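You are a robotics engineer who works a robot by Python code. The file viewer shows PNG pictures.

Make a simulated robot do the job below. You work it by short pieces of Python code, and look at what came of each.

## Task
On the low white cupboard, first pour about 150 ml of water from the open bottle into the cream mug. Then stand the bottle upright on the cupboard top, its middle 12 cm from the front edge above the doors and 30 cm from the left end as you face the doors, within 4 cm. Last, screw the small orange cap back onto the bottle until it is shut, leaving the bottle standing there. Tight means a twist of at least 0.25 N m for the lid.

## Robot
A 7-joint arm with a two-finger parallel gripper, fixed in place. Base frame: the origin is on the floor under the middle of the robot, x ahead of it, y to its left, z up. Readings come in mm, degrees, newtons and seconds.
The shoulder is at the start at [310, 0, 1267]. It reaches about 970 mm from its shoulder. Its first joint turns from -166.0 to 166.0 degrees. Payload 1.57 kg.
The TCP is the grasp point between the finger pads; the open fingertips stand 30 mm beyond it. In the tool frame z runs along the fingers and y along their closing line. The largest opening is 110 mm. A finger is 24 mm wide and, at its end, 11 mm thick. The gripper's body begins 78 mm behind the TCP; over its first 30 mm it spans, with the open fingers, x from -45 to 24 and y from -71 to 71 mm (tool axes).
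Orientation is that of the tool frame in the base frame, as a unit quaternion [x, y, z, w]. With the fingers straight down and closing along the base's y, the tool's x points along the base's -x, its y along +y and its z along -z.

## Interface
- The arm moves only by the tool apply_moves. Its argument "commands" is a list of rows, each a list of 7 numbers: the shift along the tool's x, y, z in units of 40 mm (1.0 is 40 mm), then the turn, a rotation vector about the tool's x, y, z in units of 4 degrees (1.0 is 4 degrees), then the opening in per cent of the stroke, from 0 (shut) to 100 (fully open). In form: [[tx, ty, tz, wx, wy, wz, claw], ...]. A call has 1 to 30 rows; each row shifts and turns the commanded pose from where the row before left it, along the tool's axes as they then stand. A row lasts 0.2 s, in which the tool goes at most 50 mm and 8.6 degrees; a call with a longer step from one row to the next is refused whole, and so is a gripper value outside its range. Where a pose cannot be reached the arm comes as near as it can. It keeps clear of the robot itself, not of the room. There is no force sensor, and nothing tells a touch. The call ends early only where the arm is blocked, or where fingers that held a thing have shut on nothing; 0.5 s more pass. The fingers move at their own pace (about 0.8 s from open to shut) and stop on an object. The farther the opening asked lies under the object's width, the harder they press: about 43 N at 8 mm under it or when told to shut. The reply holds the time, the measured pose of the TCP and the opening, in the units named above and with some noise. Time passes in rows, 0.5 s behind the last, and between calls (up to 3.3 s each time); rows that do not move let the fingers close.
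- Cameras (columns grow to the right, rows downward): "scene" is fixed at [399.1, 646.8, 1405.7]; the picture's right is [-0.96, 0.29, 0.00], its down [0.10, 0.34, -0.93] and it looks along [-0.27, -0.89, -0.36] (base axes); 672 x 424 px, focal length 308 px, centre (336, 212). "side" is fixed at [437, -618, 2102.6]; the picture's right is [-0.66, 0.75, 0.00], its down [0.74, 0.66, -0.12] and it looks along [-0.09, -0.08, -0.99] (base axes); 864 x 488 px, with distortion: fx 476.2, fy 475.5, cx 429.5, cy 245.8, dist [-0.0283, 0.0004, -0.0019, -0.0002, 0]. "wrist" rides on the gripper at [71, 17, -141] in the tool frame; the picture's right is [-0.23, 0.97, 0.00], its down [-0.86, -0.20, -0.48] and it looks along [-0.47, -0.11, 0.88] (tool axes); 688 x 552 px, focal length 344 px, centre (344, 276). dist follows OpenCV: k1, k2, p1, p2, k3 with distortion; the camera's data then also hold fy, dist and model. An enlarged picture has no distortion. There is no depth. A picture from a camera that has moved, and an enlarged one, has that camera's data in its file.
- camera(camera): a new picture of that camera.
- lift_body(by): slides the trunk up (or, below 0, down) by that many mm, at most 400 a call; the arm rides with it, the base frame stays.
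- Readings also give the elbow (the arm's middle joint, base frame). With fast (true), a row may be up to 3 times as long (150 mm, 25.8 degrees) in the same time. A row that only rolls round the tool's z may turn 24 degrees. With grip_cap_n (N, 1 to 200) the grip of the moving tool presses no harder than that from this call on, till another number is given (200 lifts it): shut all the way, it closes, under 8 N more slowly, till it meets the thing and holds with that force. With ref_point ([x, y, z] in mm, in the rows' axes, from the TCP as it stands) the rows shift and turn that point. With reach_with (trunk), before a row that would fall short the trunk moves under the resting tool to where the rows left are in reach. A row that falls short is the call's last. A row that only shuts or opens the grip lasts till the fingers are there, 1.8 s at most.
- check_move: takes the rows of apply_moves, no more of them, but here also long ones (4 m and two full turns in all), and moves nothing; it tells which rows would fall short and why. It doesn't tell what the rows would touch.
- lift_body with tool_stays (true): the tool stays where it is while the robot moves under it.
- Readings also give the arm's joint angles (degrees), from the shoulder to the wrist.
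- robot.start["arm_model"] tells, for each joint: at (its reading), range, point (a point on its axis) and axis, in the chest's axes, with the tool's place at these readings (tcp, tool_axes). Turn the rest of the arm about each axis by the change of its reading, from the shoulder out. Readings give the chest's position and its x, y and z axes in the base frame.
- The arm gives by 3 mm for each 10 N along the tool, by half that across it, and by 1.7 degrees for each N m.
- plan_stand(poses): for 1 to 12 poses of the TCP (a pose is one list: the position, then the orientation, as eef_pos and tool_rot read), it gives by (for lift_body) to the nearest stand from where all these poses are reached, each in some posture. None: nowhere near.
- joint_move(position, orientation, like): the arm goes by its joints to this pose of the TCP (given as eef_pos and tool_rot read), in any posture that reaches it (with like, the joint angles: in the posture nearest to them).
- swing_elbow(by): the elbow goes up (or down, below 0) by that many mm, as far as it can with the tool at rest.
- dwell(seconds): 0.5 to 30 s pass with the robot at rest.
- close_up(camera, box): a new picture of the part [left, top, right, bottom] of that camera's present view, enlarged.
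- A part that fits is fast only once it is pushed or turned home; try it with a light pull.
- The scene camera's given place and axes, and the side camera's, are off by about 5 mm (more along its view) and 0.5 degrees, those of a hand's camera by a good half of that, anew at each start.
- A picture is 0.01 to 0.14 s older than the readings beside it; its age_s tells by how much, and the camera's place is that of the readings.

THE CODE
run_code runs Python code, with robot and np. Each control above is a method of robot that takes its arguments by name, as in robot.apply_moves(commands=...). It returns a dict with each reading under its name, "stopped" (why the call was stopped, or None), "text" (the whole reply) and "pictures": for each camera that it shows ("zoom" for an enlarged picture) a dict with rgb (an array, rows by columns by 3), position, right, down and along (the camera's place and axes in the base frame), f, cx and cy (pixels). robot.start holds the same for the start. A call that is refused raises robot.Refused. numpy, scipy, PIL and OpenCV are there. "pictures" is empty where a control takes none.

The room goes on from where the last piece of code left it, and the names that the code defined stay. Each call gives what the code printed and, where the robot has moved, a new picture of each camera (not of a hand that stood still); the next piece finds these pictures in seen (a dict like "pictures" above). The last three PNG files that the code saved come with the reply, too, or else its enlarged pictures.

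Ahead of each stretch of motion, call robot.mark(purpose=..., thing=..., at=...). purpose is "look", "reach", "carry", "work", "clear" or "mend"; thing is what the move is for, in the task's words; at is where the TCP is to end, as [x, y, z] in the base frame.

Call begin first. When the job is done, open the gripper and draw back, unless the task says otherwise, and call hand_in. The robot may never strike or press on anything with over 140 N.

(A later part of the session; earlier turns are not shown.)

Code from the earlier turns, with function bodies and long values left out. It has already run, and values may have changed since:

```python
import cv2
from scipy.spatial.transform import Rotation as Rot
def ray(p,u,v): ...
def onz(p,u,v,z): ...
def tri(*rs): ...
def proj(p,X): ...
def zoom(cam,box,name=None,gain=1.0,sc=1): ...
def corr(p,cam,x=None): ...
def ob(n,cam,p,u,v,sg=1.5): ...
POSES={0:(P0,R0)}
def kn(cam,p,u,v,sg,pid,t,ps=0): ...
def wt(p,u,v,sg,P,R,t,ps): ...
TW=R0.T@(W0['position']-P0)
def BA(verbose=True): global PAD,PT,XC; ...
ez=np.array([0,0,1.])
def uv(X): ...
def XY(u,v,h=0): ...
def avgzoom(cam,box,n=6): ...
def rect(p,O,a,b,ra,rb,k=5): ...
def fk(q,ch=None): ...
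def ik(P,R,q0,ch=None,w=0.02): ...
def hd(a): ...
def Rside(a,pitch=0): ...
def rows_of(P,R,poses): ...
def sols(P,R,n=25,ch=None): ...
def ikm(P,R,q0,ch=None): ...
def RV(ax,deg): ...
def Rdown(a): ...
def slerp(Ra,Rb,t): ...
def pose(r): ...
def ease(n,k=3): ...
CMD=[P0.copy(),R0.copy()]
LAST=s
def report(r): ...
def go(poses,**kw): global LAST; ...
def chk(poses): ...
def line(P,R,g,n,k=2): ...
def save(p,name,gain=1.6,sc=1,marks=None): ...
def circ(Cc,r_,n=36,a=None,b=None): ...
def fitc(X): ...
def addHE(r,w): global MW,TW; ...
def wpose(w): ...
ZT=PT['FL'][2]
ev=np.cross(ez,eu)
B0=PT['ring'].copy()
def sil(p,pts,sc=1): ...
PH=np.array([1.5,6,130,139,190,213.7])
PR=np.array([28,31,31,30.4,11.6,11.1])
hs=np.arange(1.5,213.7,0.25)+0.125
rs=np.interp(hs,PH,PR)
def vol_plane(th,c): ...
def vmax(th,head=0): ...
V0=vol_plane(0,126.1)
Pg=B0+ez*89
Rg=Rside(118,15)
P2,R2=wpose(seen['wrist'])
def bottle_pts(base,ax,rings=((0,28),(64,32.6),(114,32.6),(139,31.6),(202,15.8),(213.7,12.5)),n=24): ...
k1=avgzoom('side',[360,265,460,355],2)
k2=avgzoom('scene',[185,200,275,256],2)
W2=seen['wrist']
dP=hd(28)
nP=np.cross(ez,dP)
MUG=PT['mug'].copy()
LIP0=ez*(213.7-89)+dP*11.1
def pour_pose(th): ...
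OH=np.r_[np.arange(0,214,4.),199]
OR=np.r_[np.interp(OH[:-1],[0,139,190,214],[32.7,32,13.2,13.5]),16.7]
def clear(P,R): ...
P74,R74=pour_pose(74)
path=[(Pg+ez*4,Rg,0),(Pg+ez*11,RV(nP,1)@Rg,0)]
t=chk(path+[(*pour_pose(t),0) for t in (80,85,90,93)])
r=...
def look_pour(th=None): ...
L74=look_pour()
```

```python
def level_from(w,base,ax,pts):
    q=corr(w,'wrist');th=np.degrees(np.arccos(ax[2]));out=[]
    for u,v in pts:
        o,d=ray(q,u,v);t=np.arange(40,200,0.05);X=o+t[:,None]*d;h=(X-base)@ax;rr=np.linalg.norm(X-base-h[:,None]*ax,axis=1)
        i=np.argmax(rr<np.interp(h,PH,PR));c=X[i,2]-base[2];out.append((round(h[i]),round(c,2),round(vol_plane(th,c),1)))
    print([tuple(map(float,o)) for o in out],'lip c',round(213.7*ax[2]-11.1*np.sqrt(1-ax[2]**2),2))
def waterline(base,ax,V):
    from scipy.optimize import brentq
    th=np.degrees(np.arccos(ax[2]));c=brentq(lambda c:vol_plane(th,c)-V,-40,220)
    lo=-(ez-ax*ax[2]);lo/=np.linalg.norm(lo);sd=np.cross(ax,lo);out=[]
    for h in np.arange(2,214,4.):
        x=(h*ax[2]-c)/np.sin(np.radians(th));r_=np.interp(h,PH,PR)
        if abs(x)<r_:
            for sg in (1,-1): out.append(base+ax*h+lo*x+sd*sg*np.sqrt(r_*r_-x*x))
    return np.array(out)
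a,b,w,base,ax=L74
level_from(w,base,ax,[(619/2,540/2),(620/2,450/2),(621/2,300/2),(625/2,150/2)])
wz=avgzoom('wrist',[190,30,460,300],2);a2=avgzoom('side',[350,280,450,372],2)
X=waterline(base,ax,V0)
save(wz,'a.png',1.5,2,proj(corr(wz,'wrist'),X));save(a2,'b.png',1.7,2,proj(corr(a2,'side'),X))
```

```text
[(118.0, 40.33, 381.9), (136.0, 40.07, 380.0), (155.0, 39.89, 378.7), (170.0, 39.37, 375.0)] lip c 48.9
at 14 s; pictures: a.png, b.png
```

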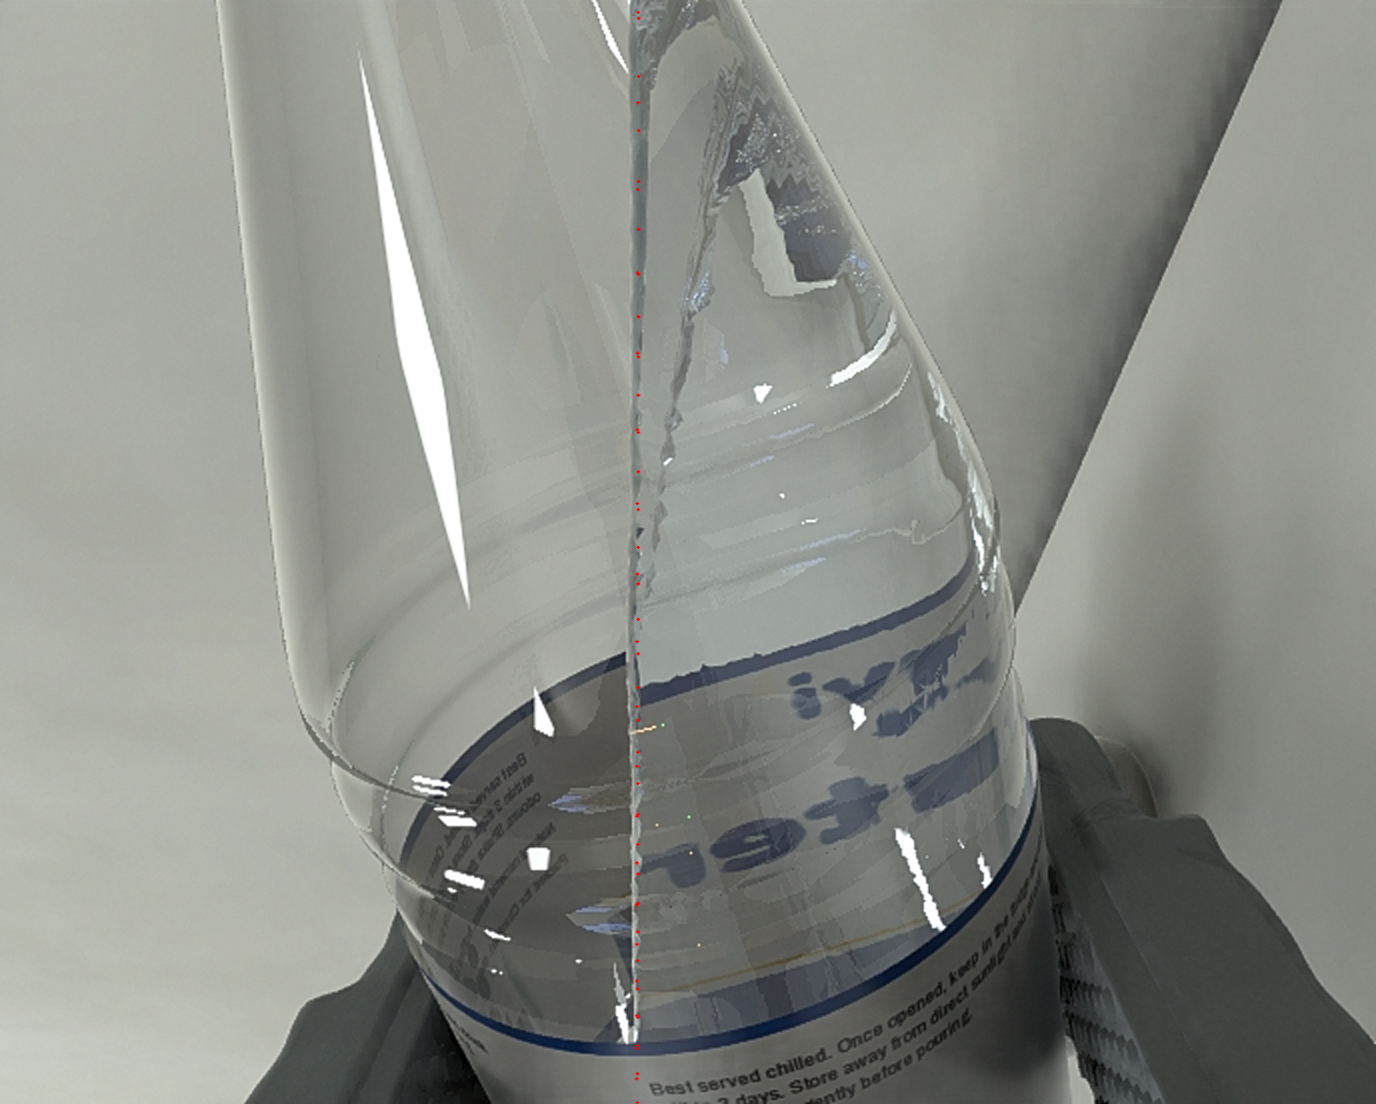

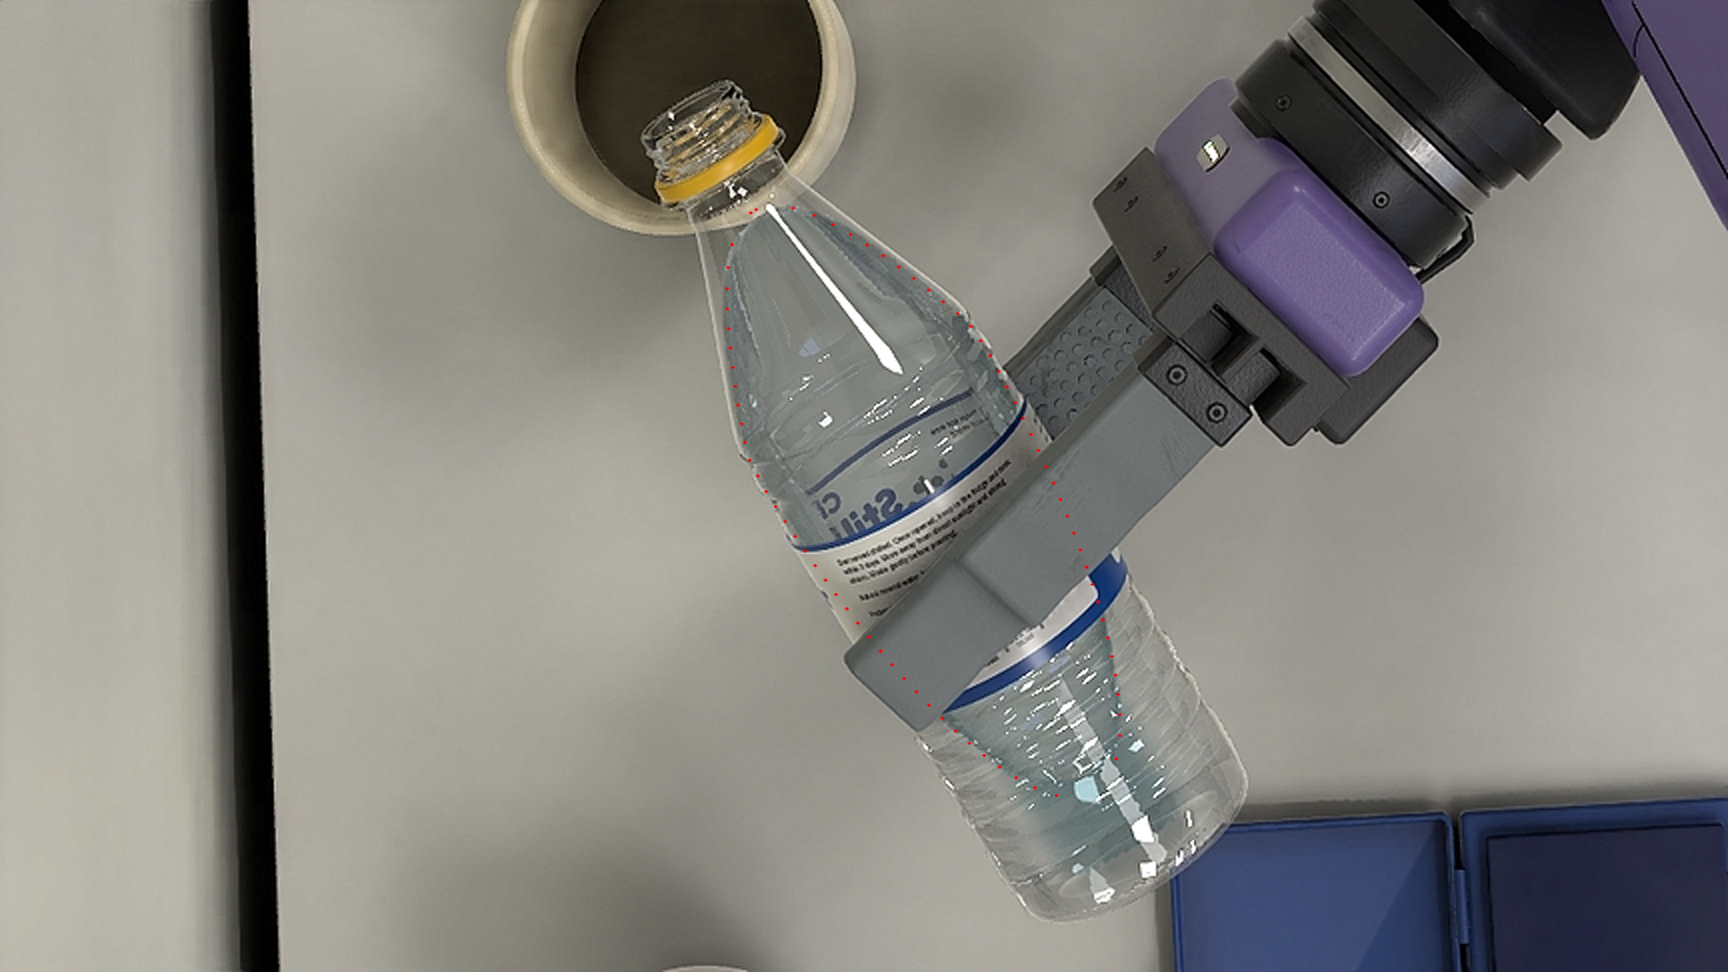

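```python
ths=[75.2,76.8,78.2,79.3,80.1,80.7]+list(np.linspace(81.1,85.5,18))
path=[(*pour_pose(t),0) for t in ths]
robot.mark(purpose='work',thing='pour water from the open bottle into the cream mug',at=path[-1][0].tolist())
r=go(path)
def look2(Vs=(150,)):
    wz=avgzoom('wrist',[190,0,460,300],1);a2=avgzoom('side',[350,265,450,372],1)
    P,R=wpose(wz);ax=R@R2.T@ez;base=P+R@R2.T@(B0-P2);th=np.degrees(np.arccos(ax[2]));print('tilt',round(th,2),'equilibrium poured',round(V0-vmax(th),1))
    X=np.vstack([waterline(base,ax,V0-v) for v in Vs])
    save(wz,'a.png',1.5,2,proj(corr(wz,'wrist'),X));save(a2,'b.png',1.7,2)
    return wz,a2,base,ax
LA=look2()
```

```text
t 19.1 stop None uv [258.4 215.2 115.1] err [-1.7 -2.3 -0.5] rot err [0.22, -0.03, -0.37] open 60.9 q [76.7, 75.7, 140.0, 45.7, 132.3, 106.8, -52.6] chest z 1266.0
tilt 85.03 equilibrium poured 132.1
at 20 s; pictures: scene, wrist, side, a.png, b.png
```

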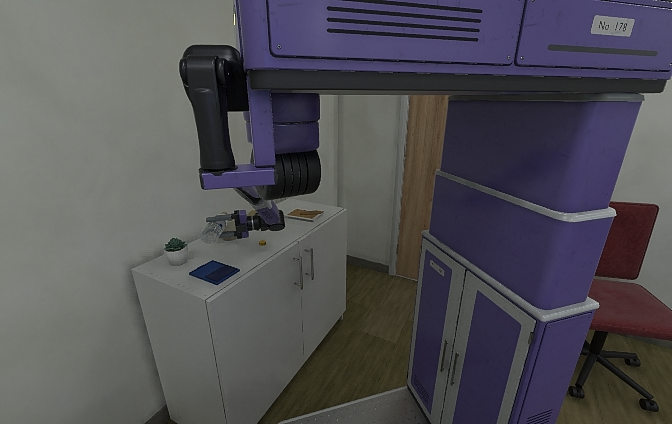

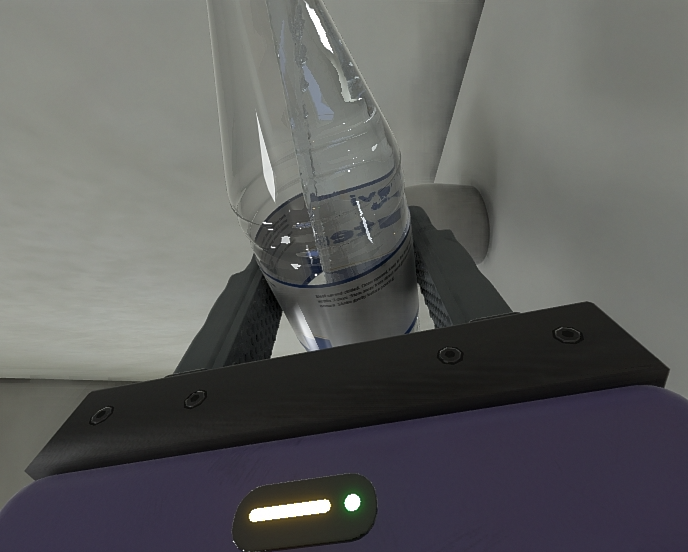

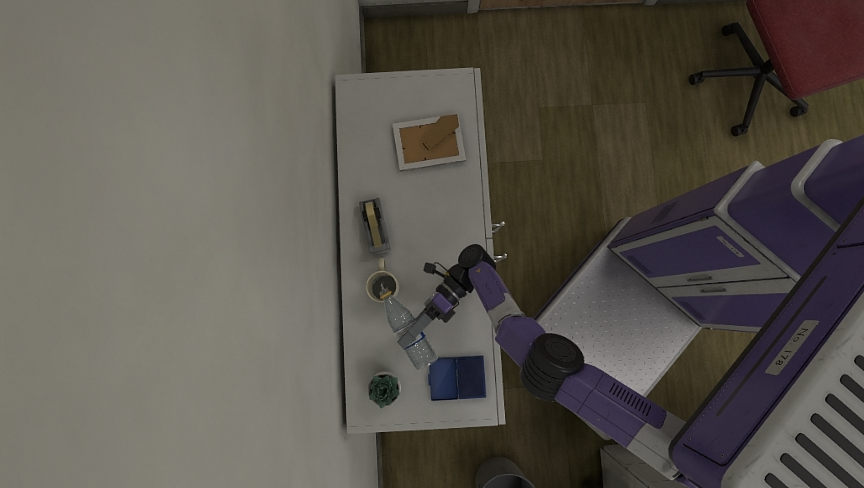

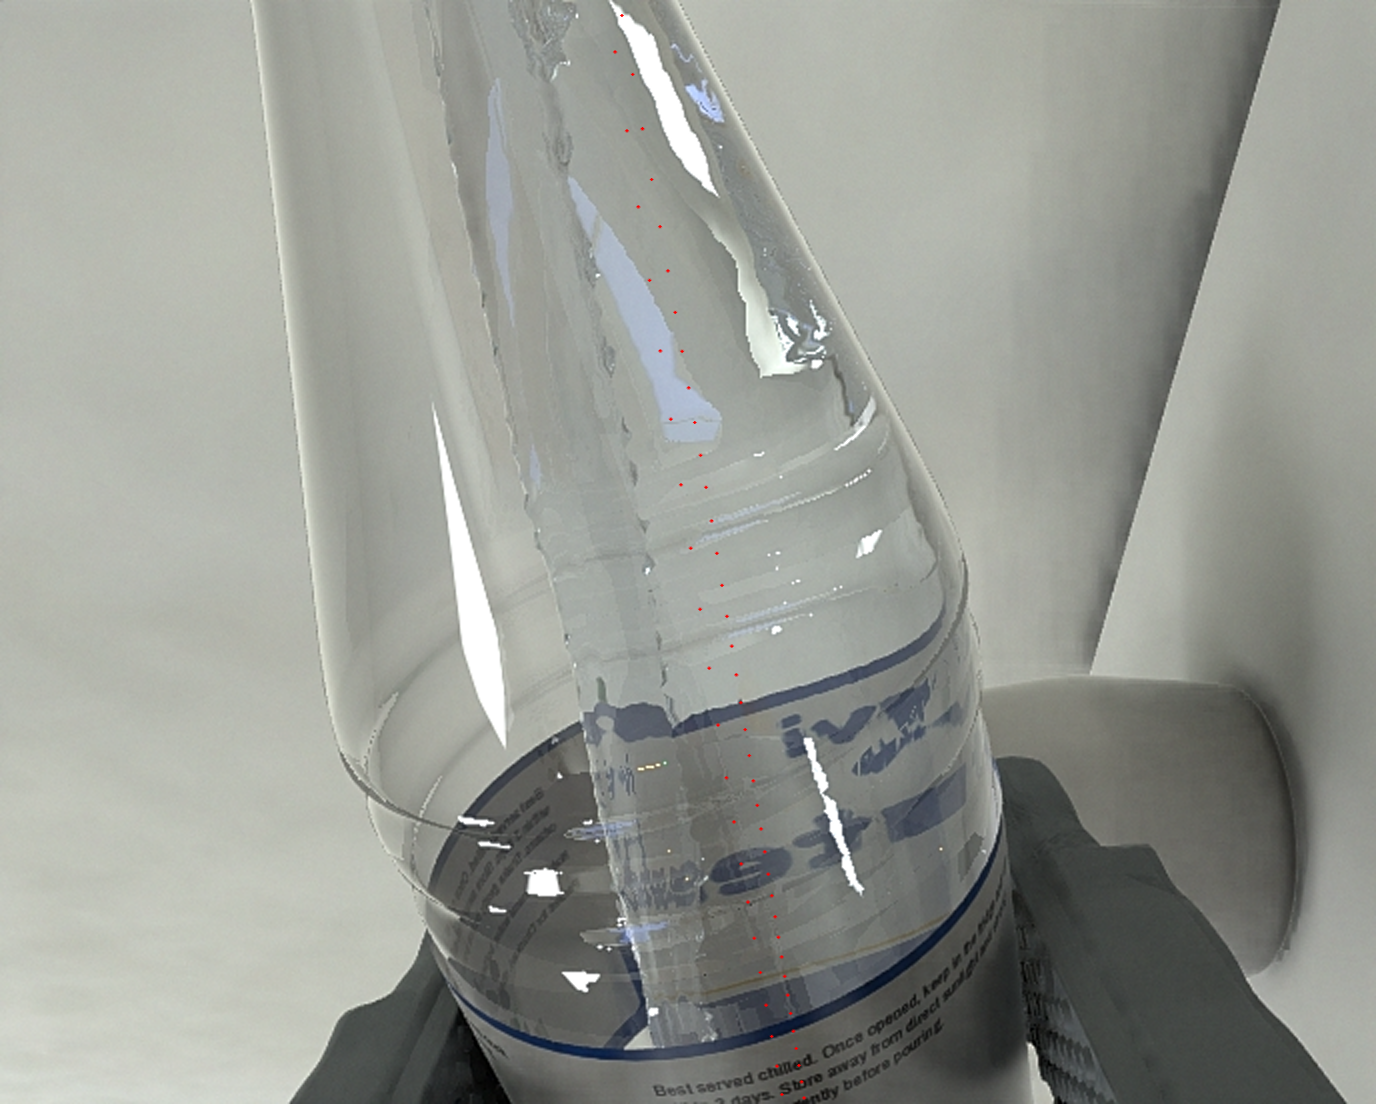

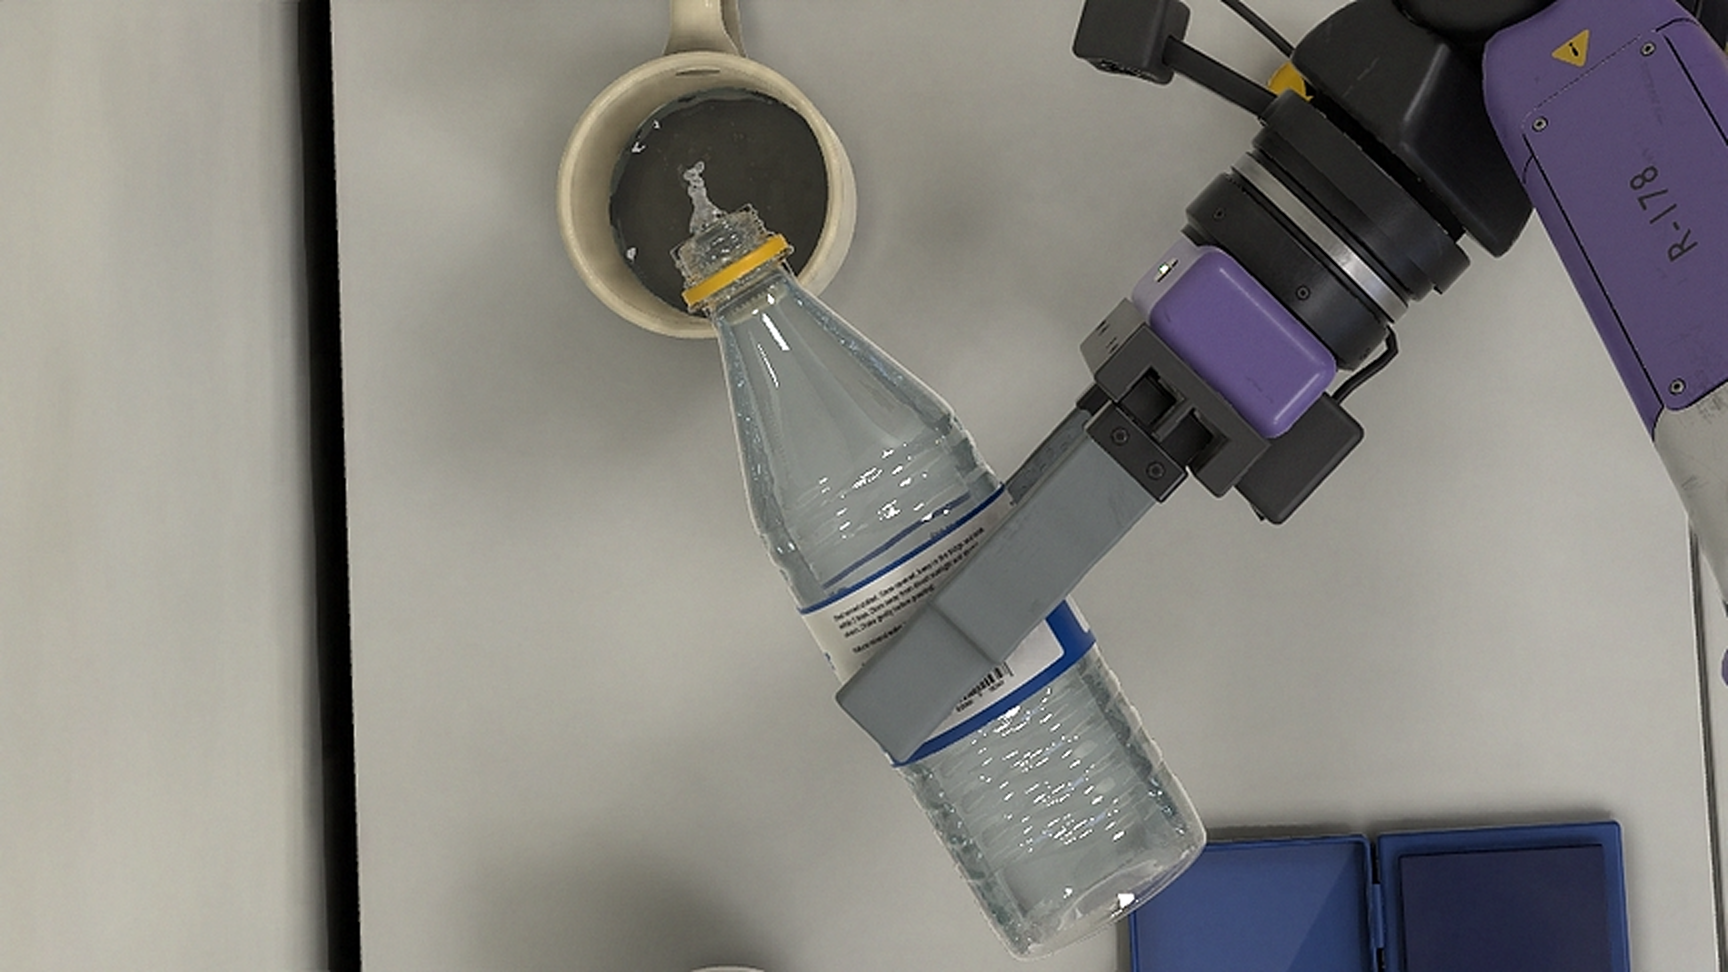

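```python
wz,a2,base,ax=LA
level_from(wz,base,ax,np.array([(652,1035),(618,900),(580,700),(538,540),(497,370),(450,150)])/2)
LB=look2((100,150));print(robot.camera(camera='wrist').get('time_s'))
```

```text
[(113.0, 16.8, 344.0), (129.0, 16.53, 341.1), (146.0, 15.91, 334.5), (157.0, 16.66, 342.5), (168.0, 17.12, 347.4), (180.0, 17.26, 348.8)] lip c 7.44
tilt 85.48 equilibrium poured 142.5
None
at 27 s; pictures: a.png, b.png
```

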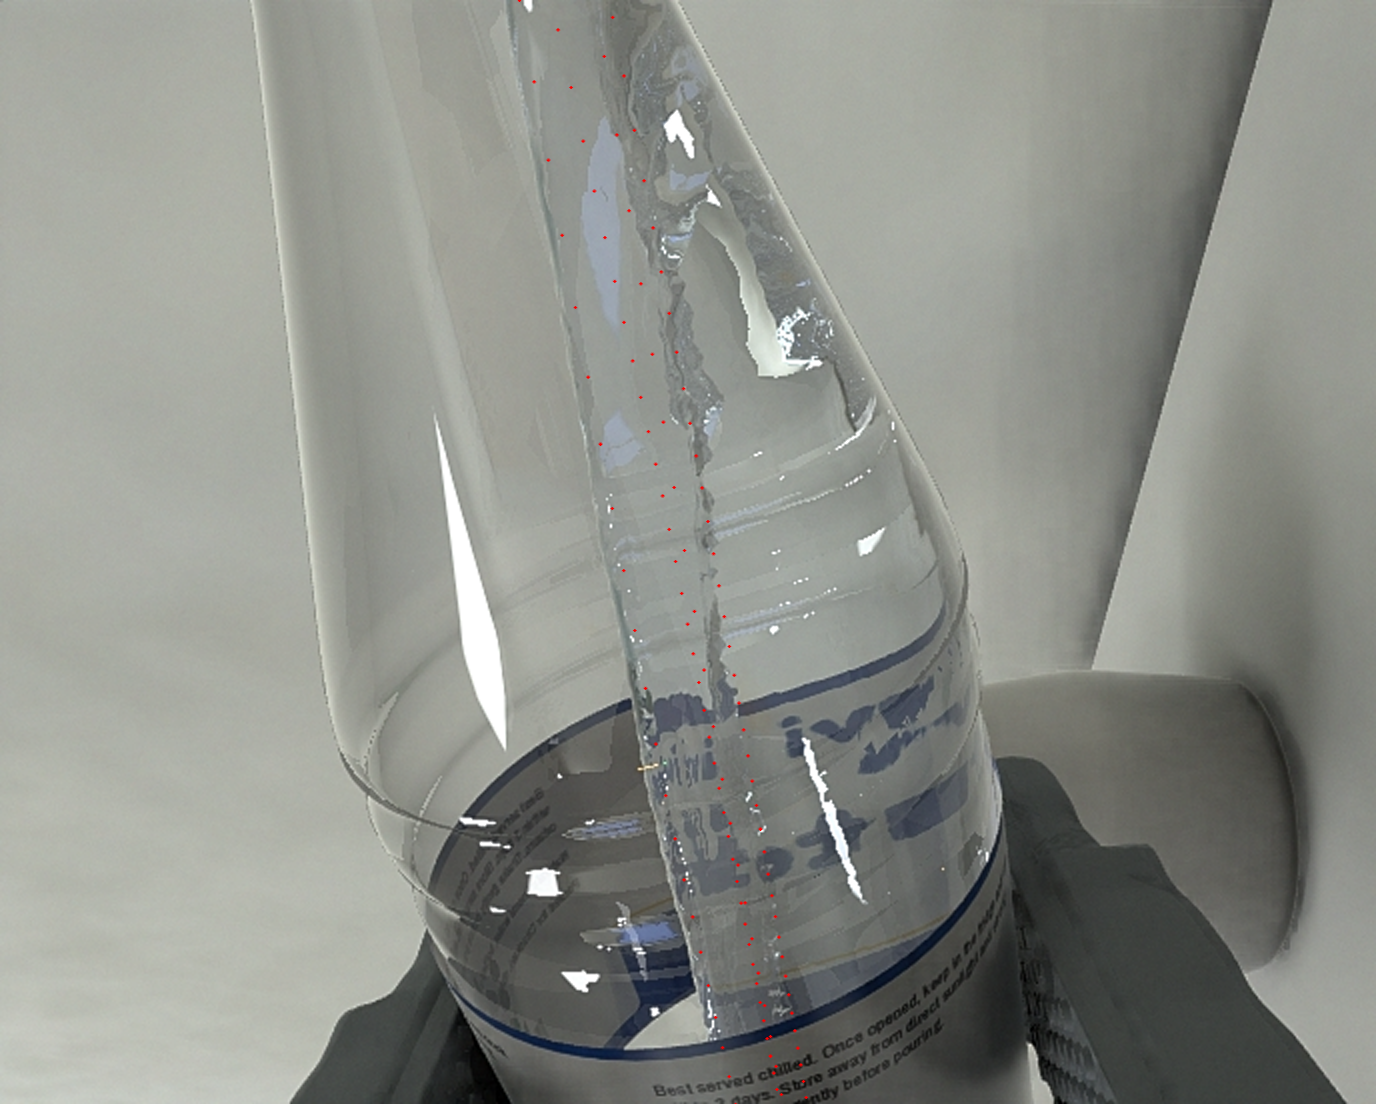

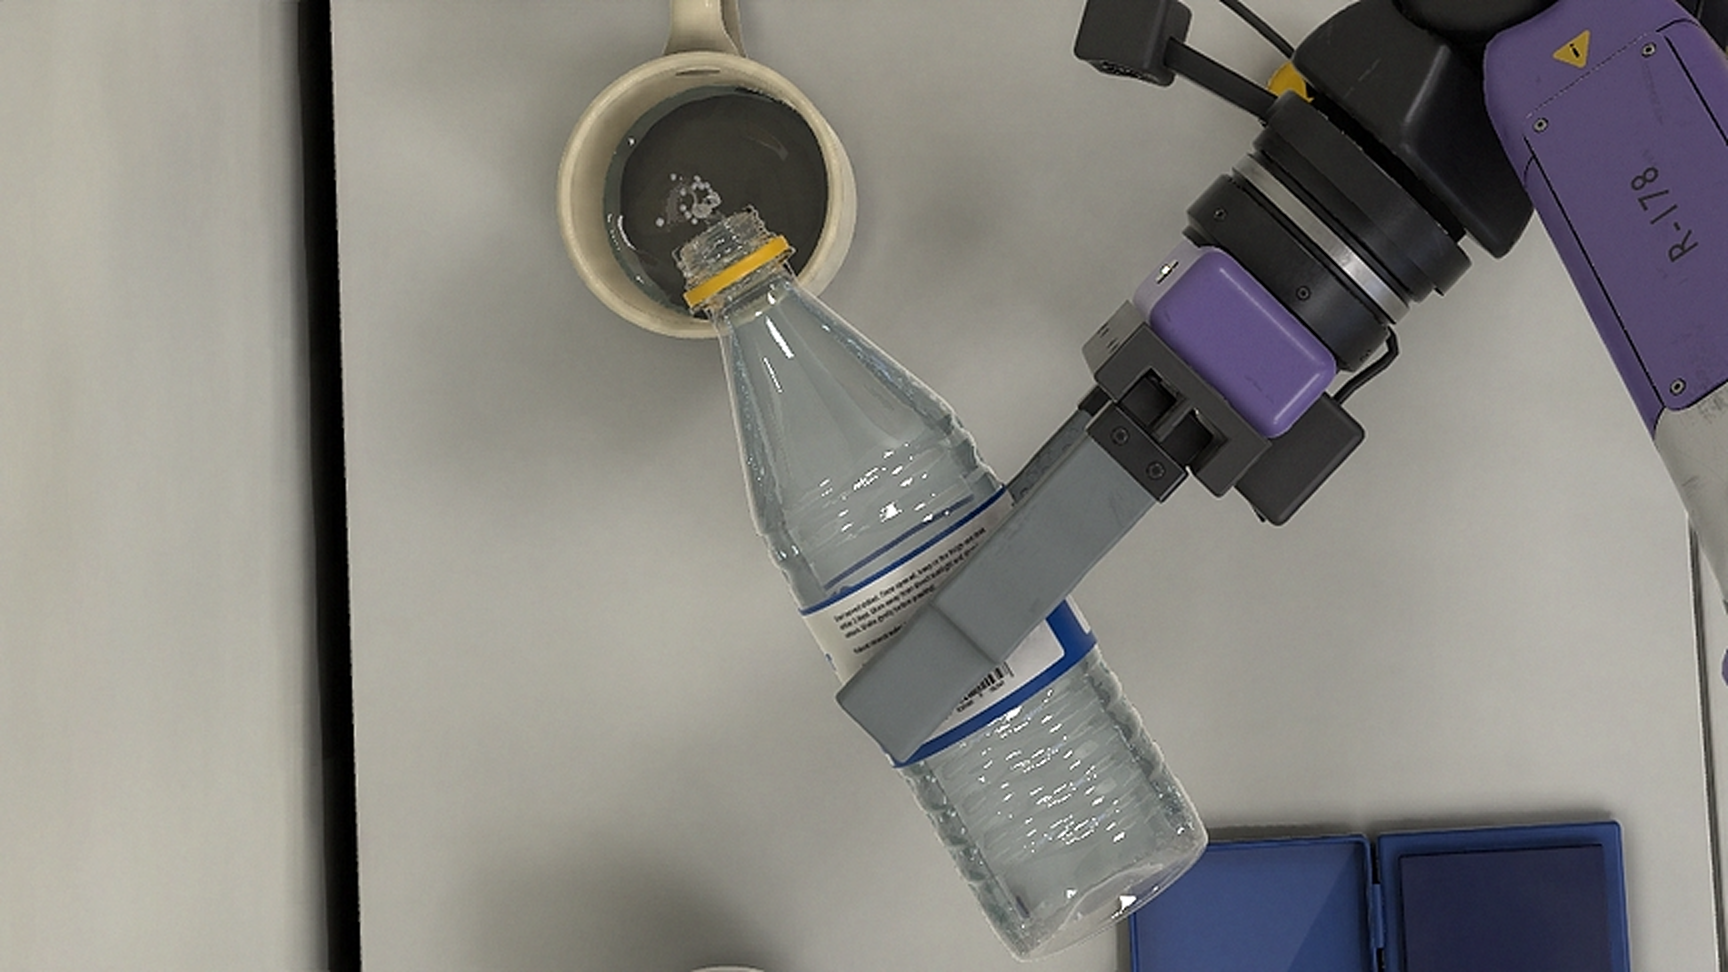

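```python
def gauge(wz,base,ax):
    g=cv2.GaussianBlur(wz['rgb'].astype(np.float32).mean(2),(0,0),0.8);q=corr(wz,'wrist');th=np.degrees(np.arccos(ax[2]))
    lo=-(ez-ax*ax[2]);lo/=np.linalg.norm(lo);sd=np.cross(ax,lo)
    if (q['position']-base)@sd<0: sd=-sd
    h=np.arange(124,146,0.25);r_=np.interp(h,PH,PR);cs=np.arange(-8,25,0.05);sc=[]
    for c in cs:
        x=np.clip((h*ax[2]-c)/np.sin(np.radians(th)),-28,28);U=proj(q,base+h[:,None]*ax+x[:,None]*lo+np.sqrt(np.maximum(r_**2-x*x,0))[:,None]*sd).astype(np.float32)
        f=lambda dx:cv2.remap(g,U[None,:,0]+np.float32(dx-.5),U[None,:,1],cv2.INTER_LINEAR).mean()
        sc.append(f(1.5)+f(3)-f(-1.5)-f(-3))
    c=cs[np.argmax(sc)];return round(vol_plane(th,c),1),round(float(max(sc)),1)
print(gauge(LA[0],LA[2],LA[3]),gauge(LB[0],LB[2],LB[3]))
path=[(*pour_pose(t),0) for t in (85.8,86.15,86.5,86.8)]
r=go(path)
LC=look2((150,));print(gauge(LC[0],LC[2],LC[3]))
```

```text
(np.float64(340.2), 48.5) (np.float64(289.7), 56.0)
t 31.2 stop None uv [258.7 216.  119.4] err [-1.4 -1.6  1.1] rot err [-0.09, 0.01, -0.31] open 61.0 q [76.6, 76.1, 140.3, 46.3, 132.2, 107.0, -51.3] chest z 1266.0
tilt 86.42 equilibrium poured 164.1
(np.float64(274.0), 43.2)
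at 32 s; pictures: scene, wrist, side, a.png, b.png
```

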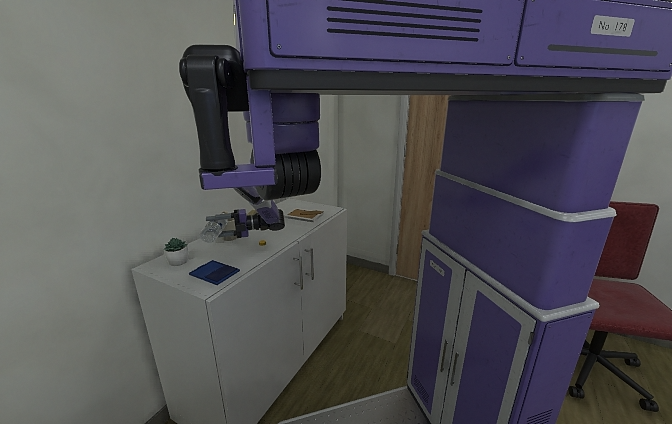

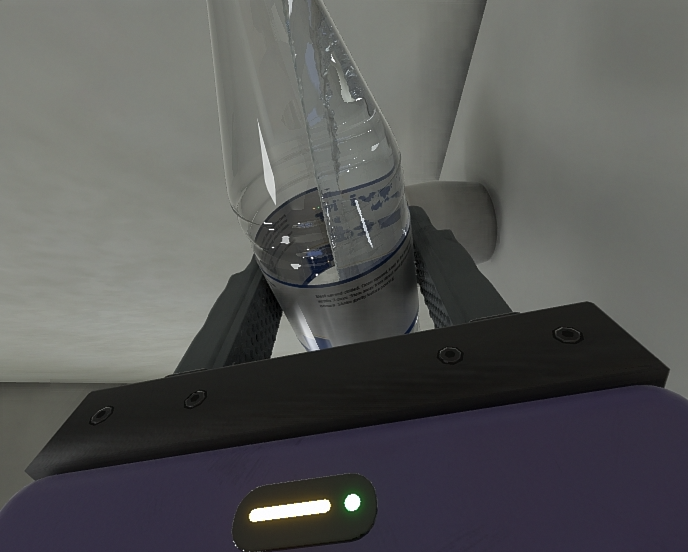

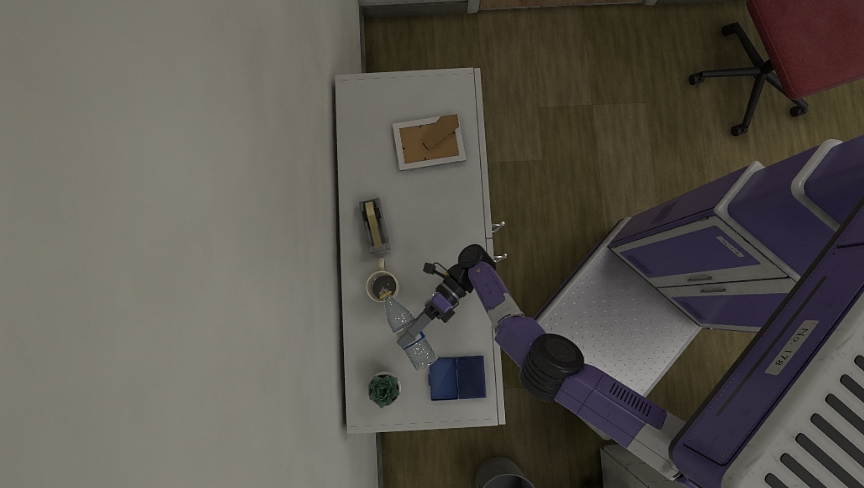

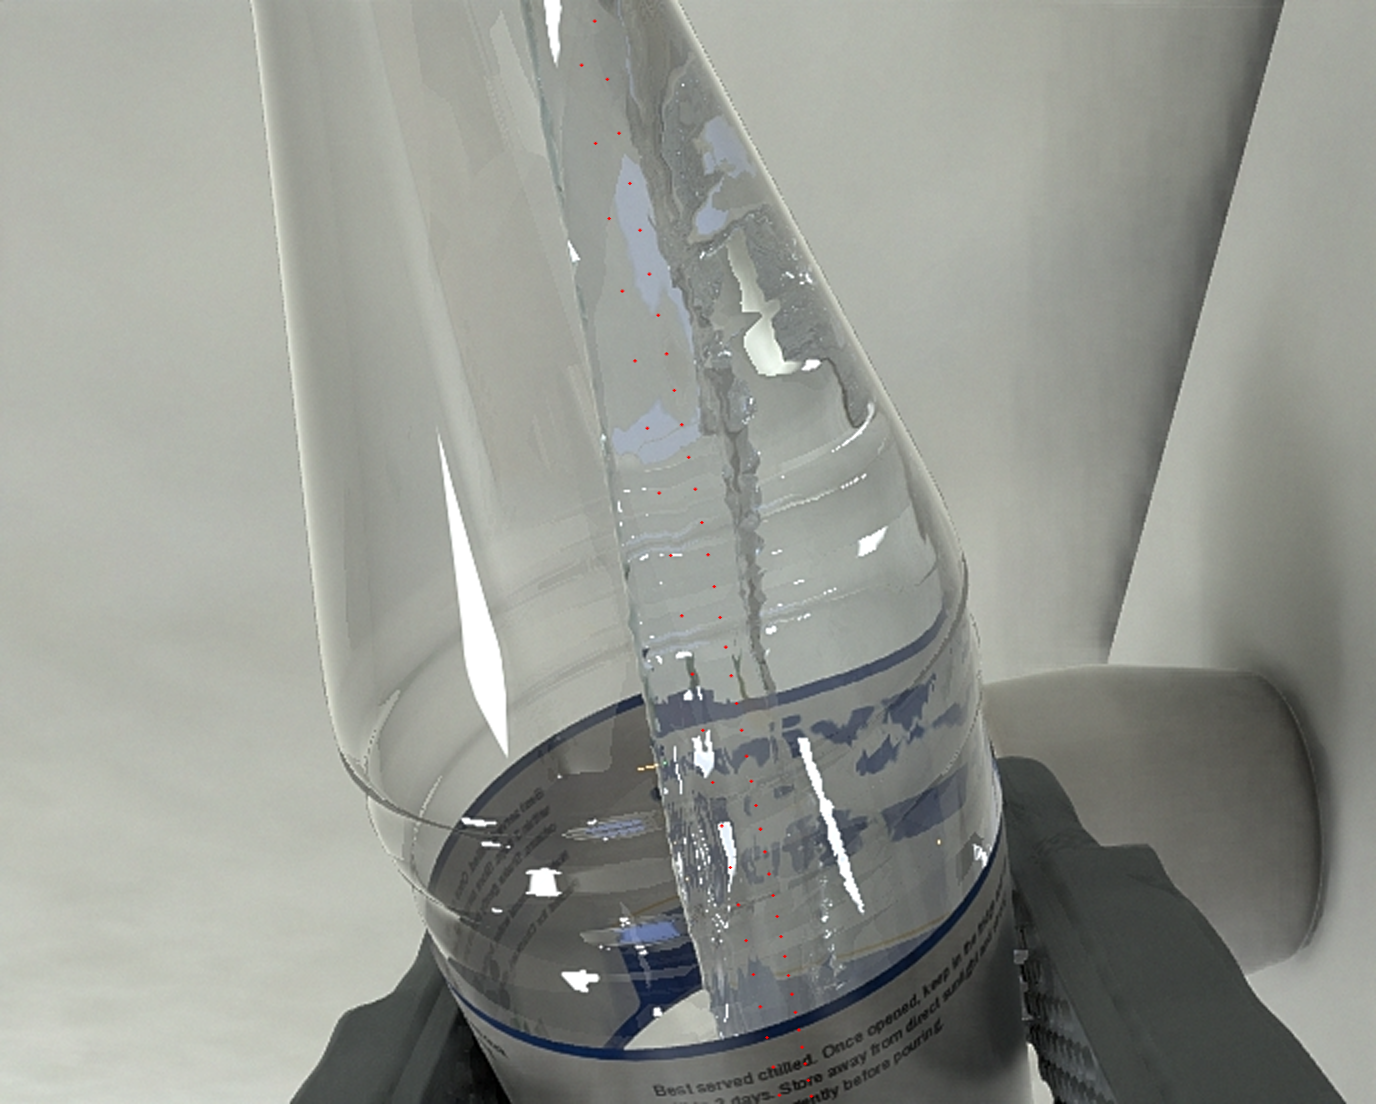

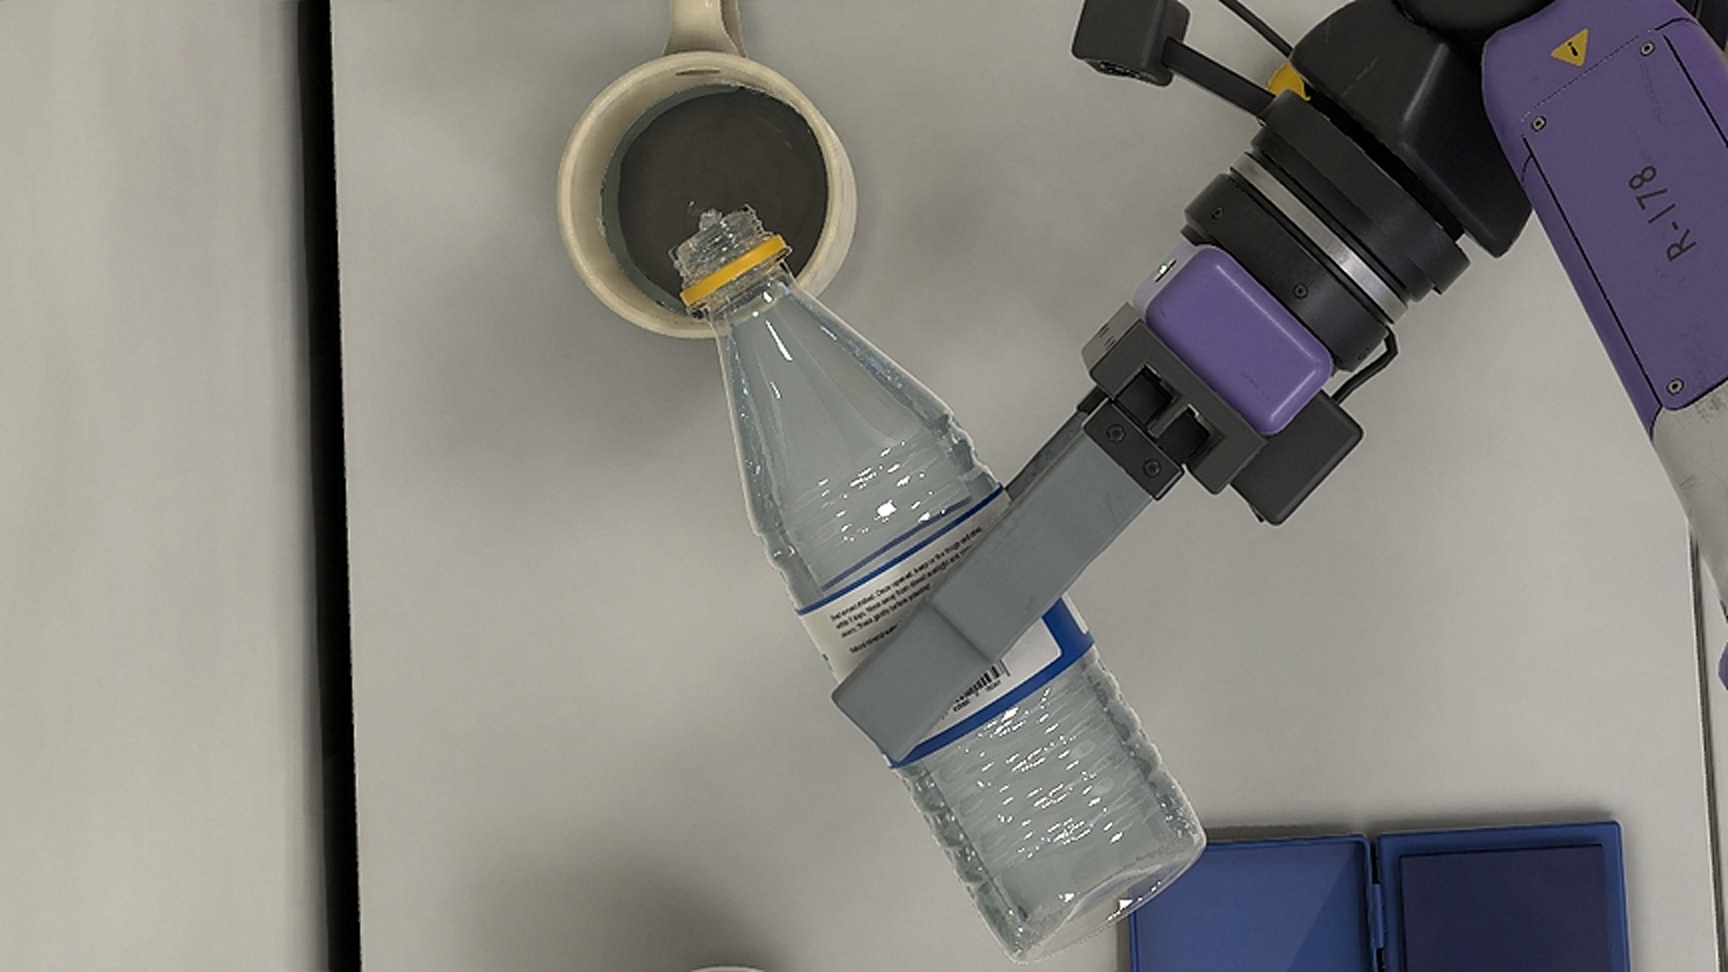

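```python
def read():
    wz=avgzoom('wrist',[190,0,460,300],1);P,R=wpose(wz);ax=R@R2.T@ez;base=P+R@R2.T@(B0-P2);return gauge(wz,base,ax)
v,sc=read();print(v,sc)
if v>243: go([(*pour_pose(t),0) for t in (87.1,87.4,87.7)])
for i in range(14):
    v,sc=read();print(i,v,sc)
    if v<=235.5 or sc<12: break
    print(robot.dwell(seconds=0.5)['time_s'])
r=go([(*pour_pose(t),0) for t in (86,83.5,80.5,77.5,75,74)])
LD=look2((150,))
```

```text
248.0 76.7
t 37.4 stop None uv [259.8 215.8 121. ] err [-0.4 -1.8  0.8] rot err [0.01, -0.1, -0.02] open 61.0 q [76.6, 76.2, 140.4, 46.4, 132.0, 107.2, -50.3] chest z 1266.0
0 237.4 82.4
38.6
1 230.5 76.7
t 40.8 stop None uv [260.2 216.2  95.2] err [-1.9 -2.4 -0.2] rot err [-0.21, -0.23, -0.09] open 61.0 q [76.4, 73.9, 137.5, 43.9, 133.4, 104.4, -62.8] chest z 1266.0
tilt 73.8 equilibrium poured -61.7
at 41 s; pictures: scene, wrist, side, a.png, b.png
```

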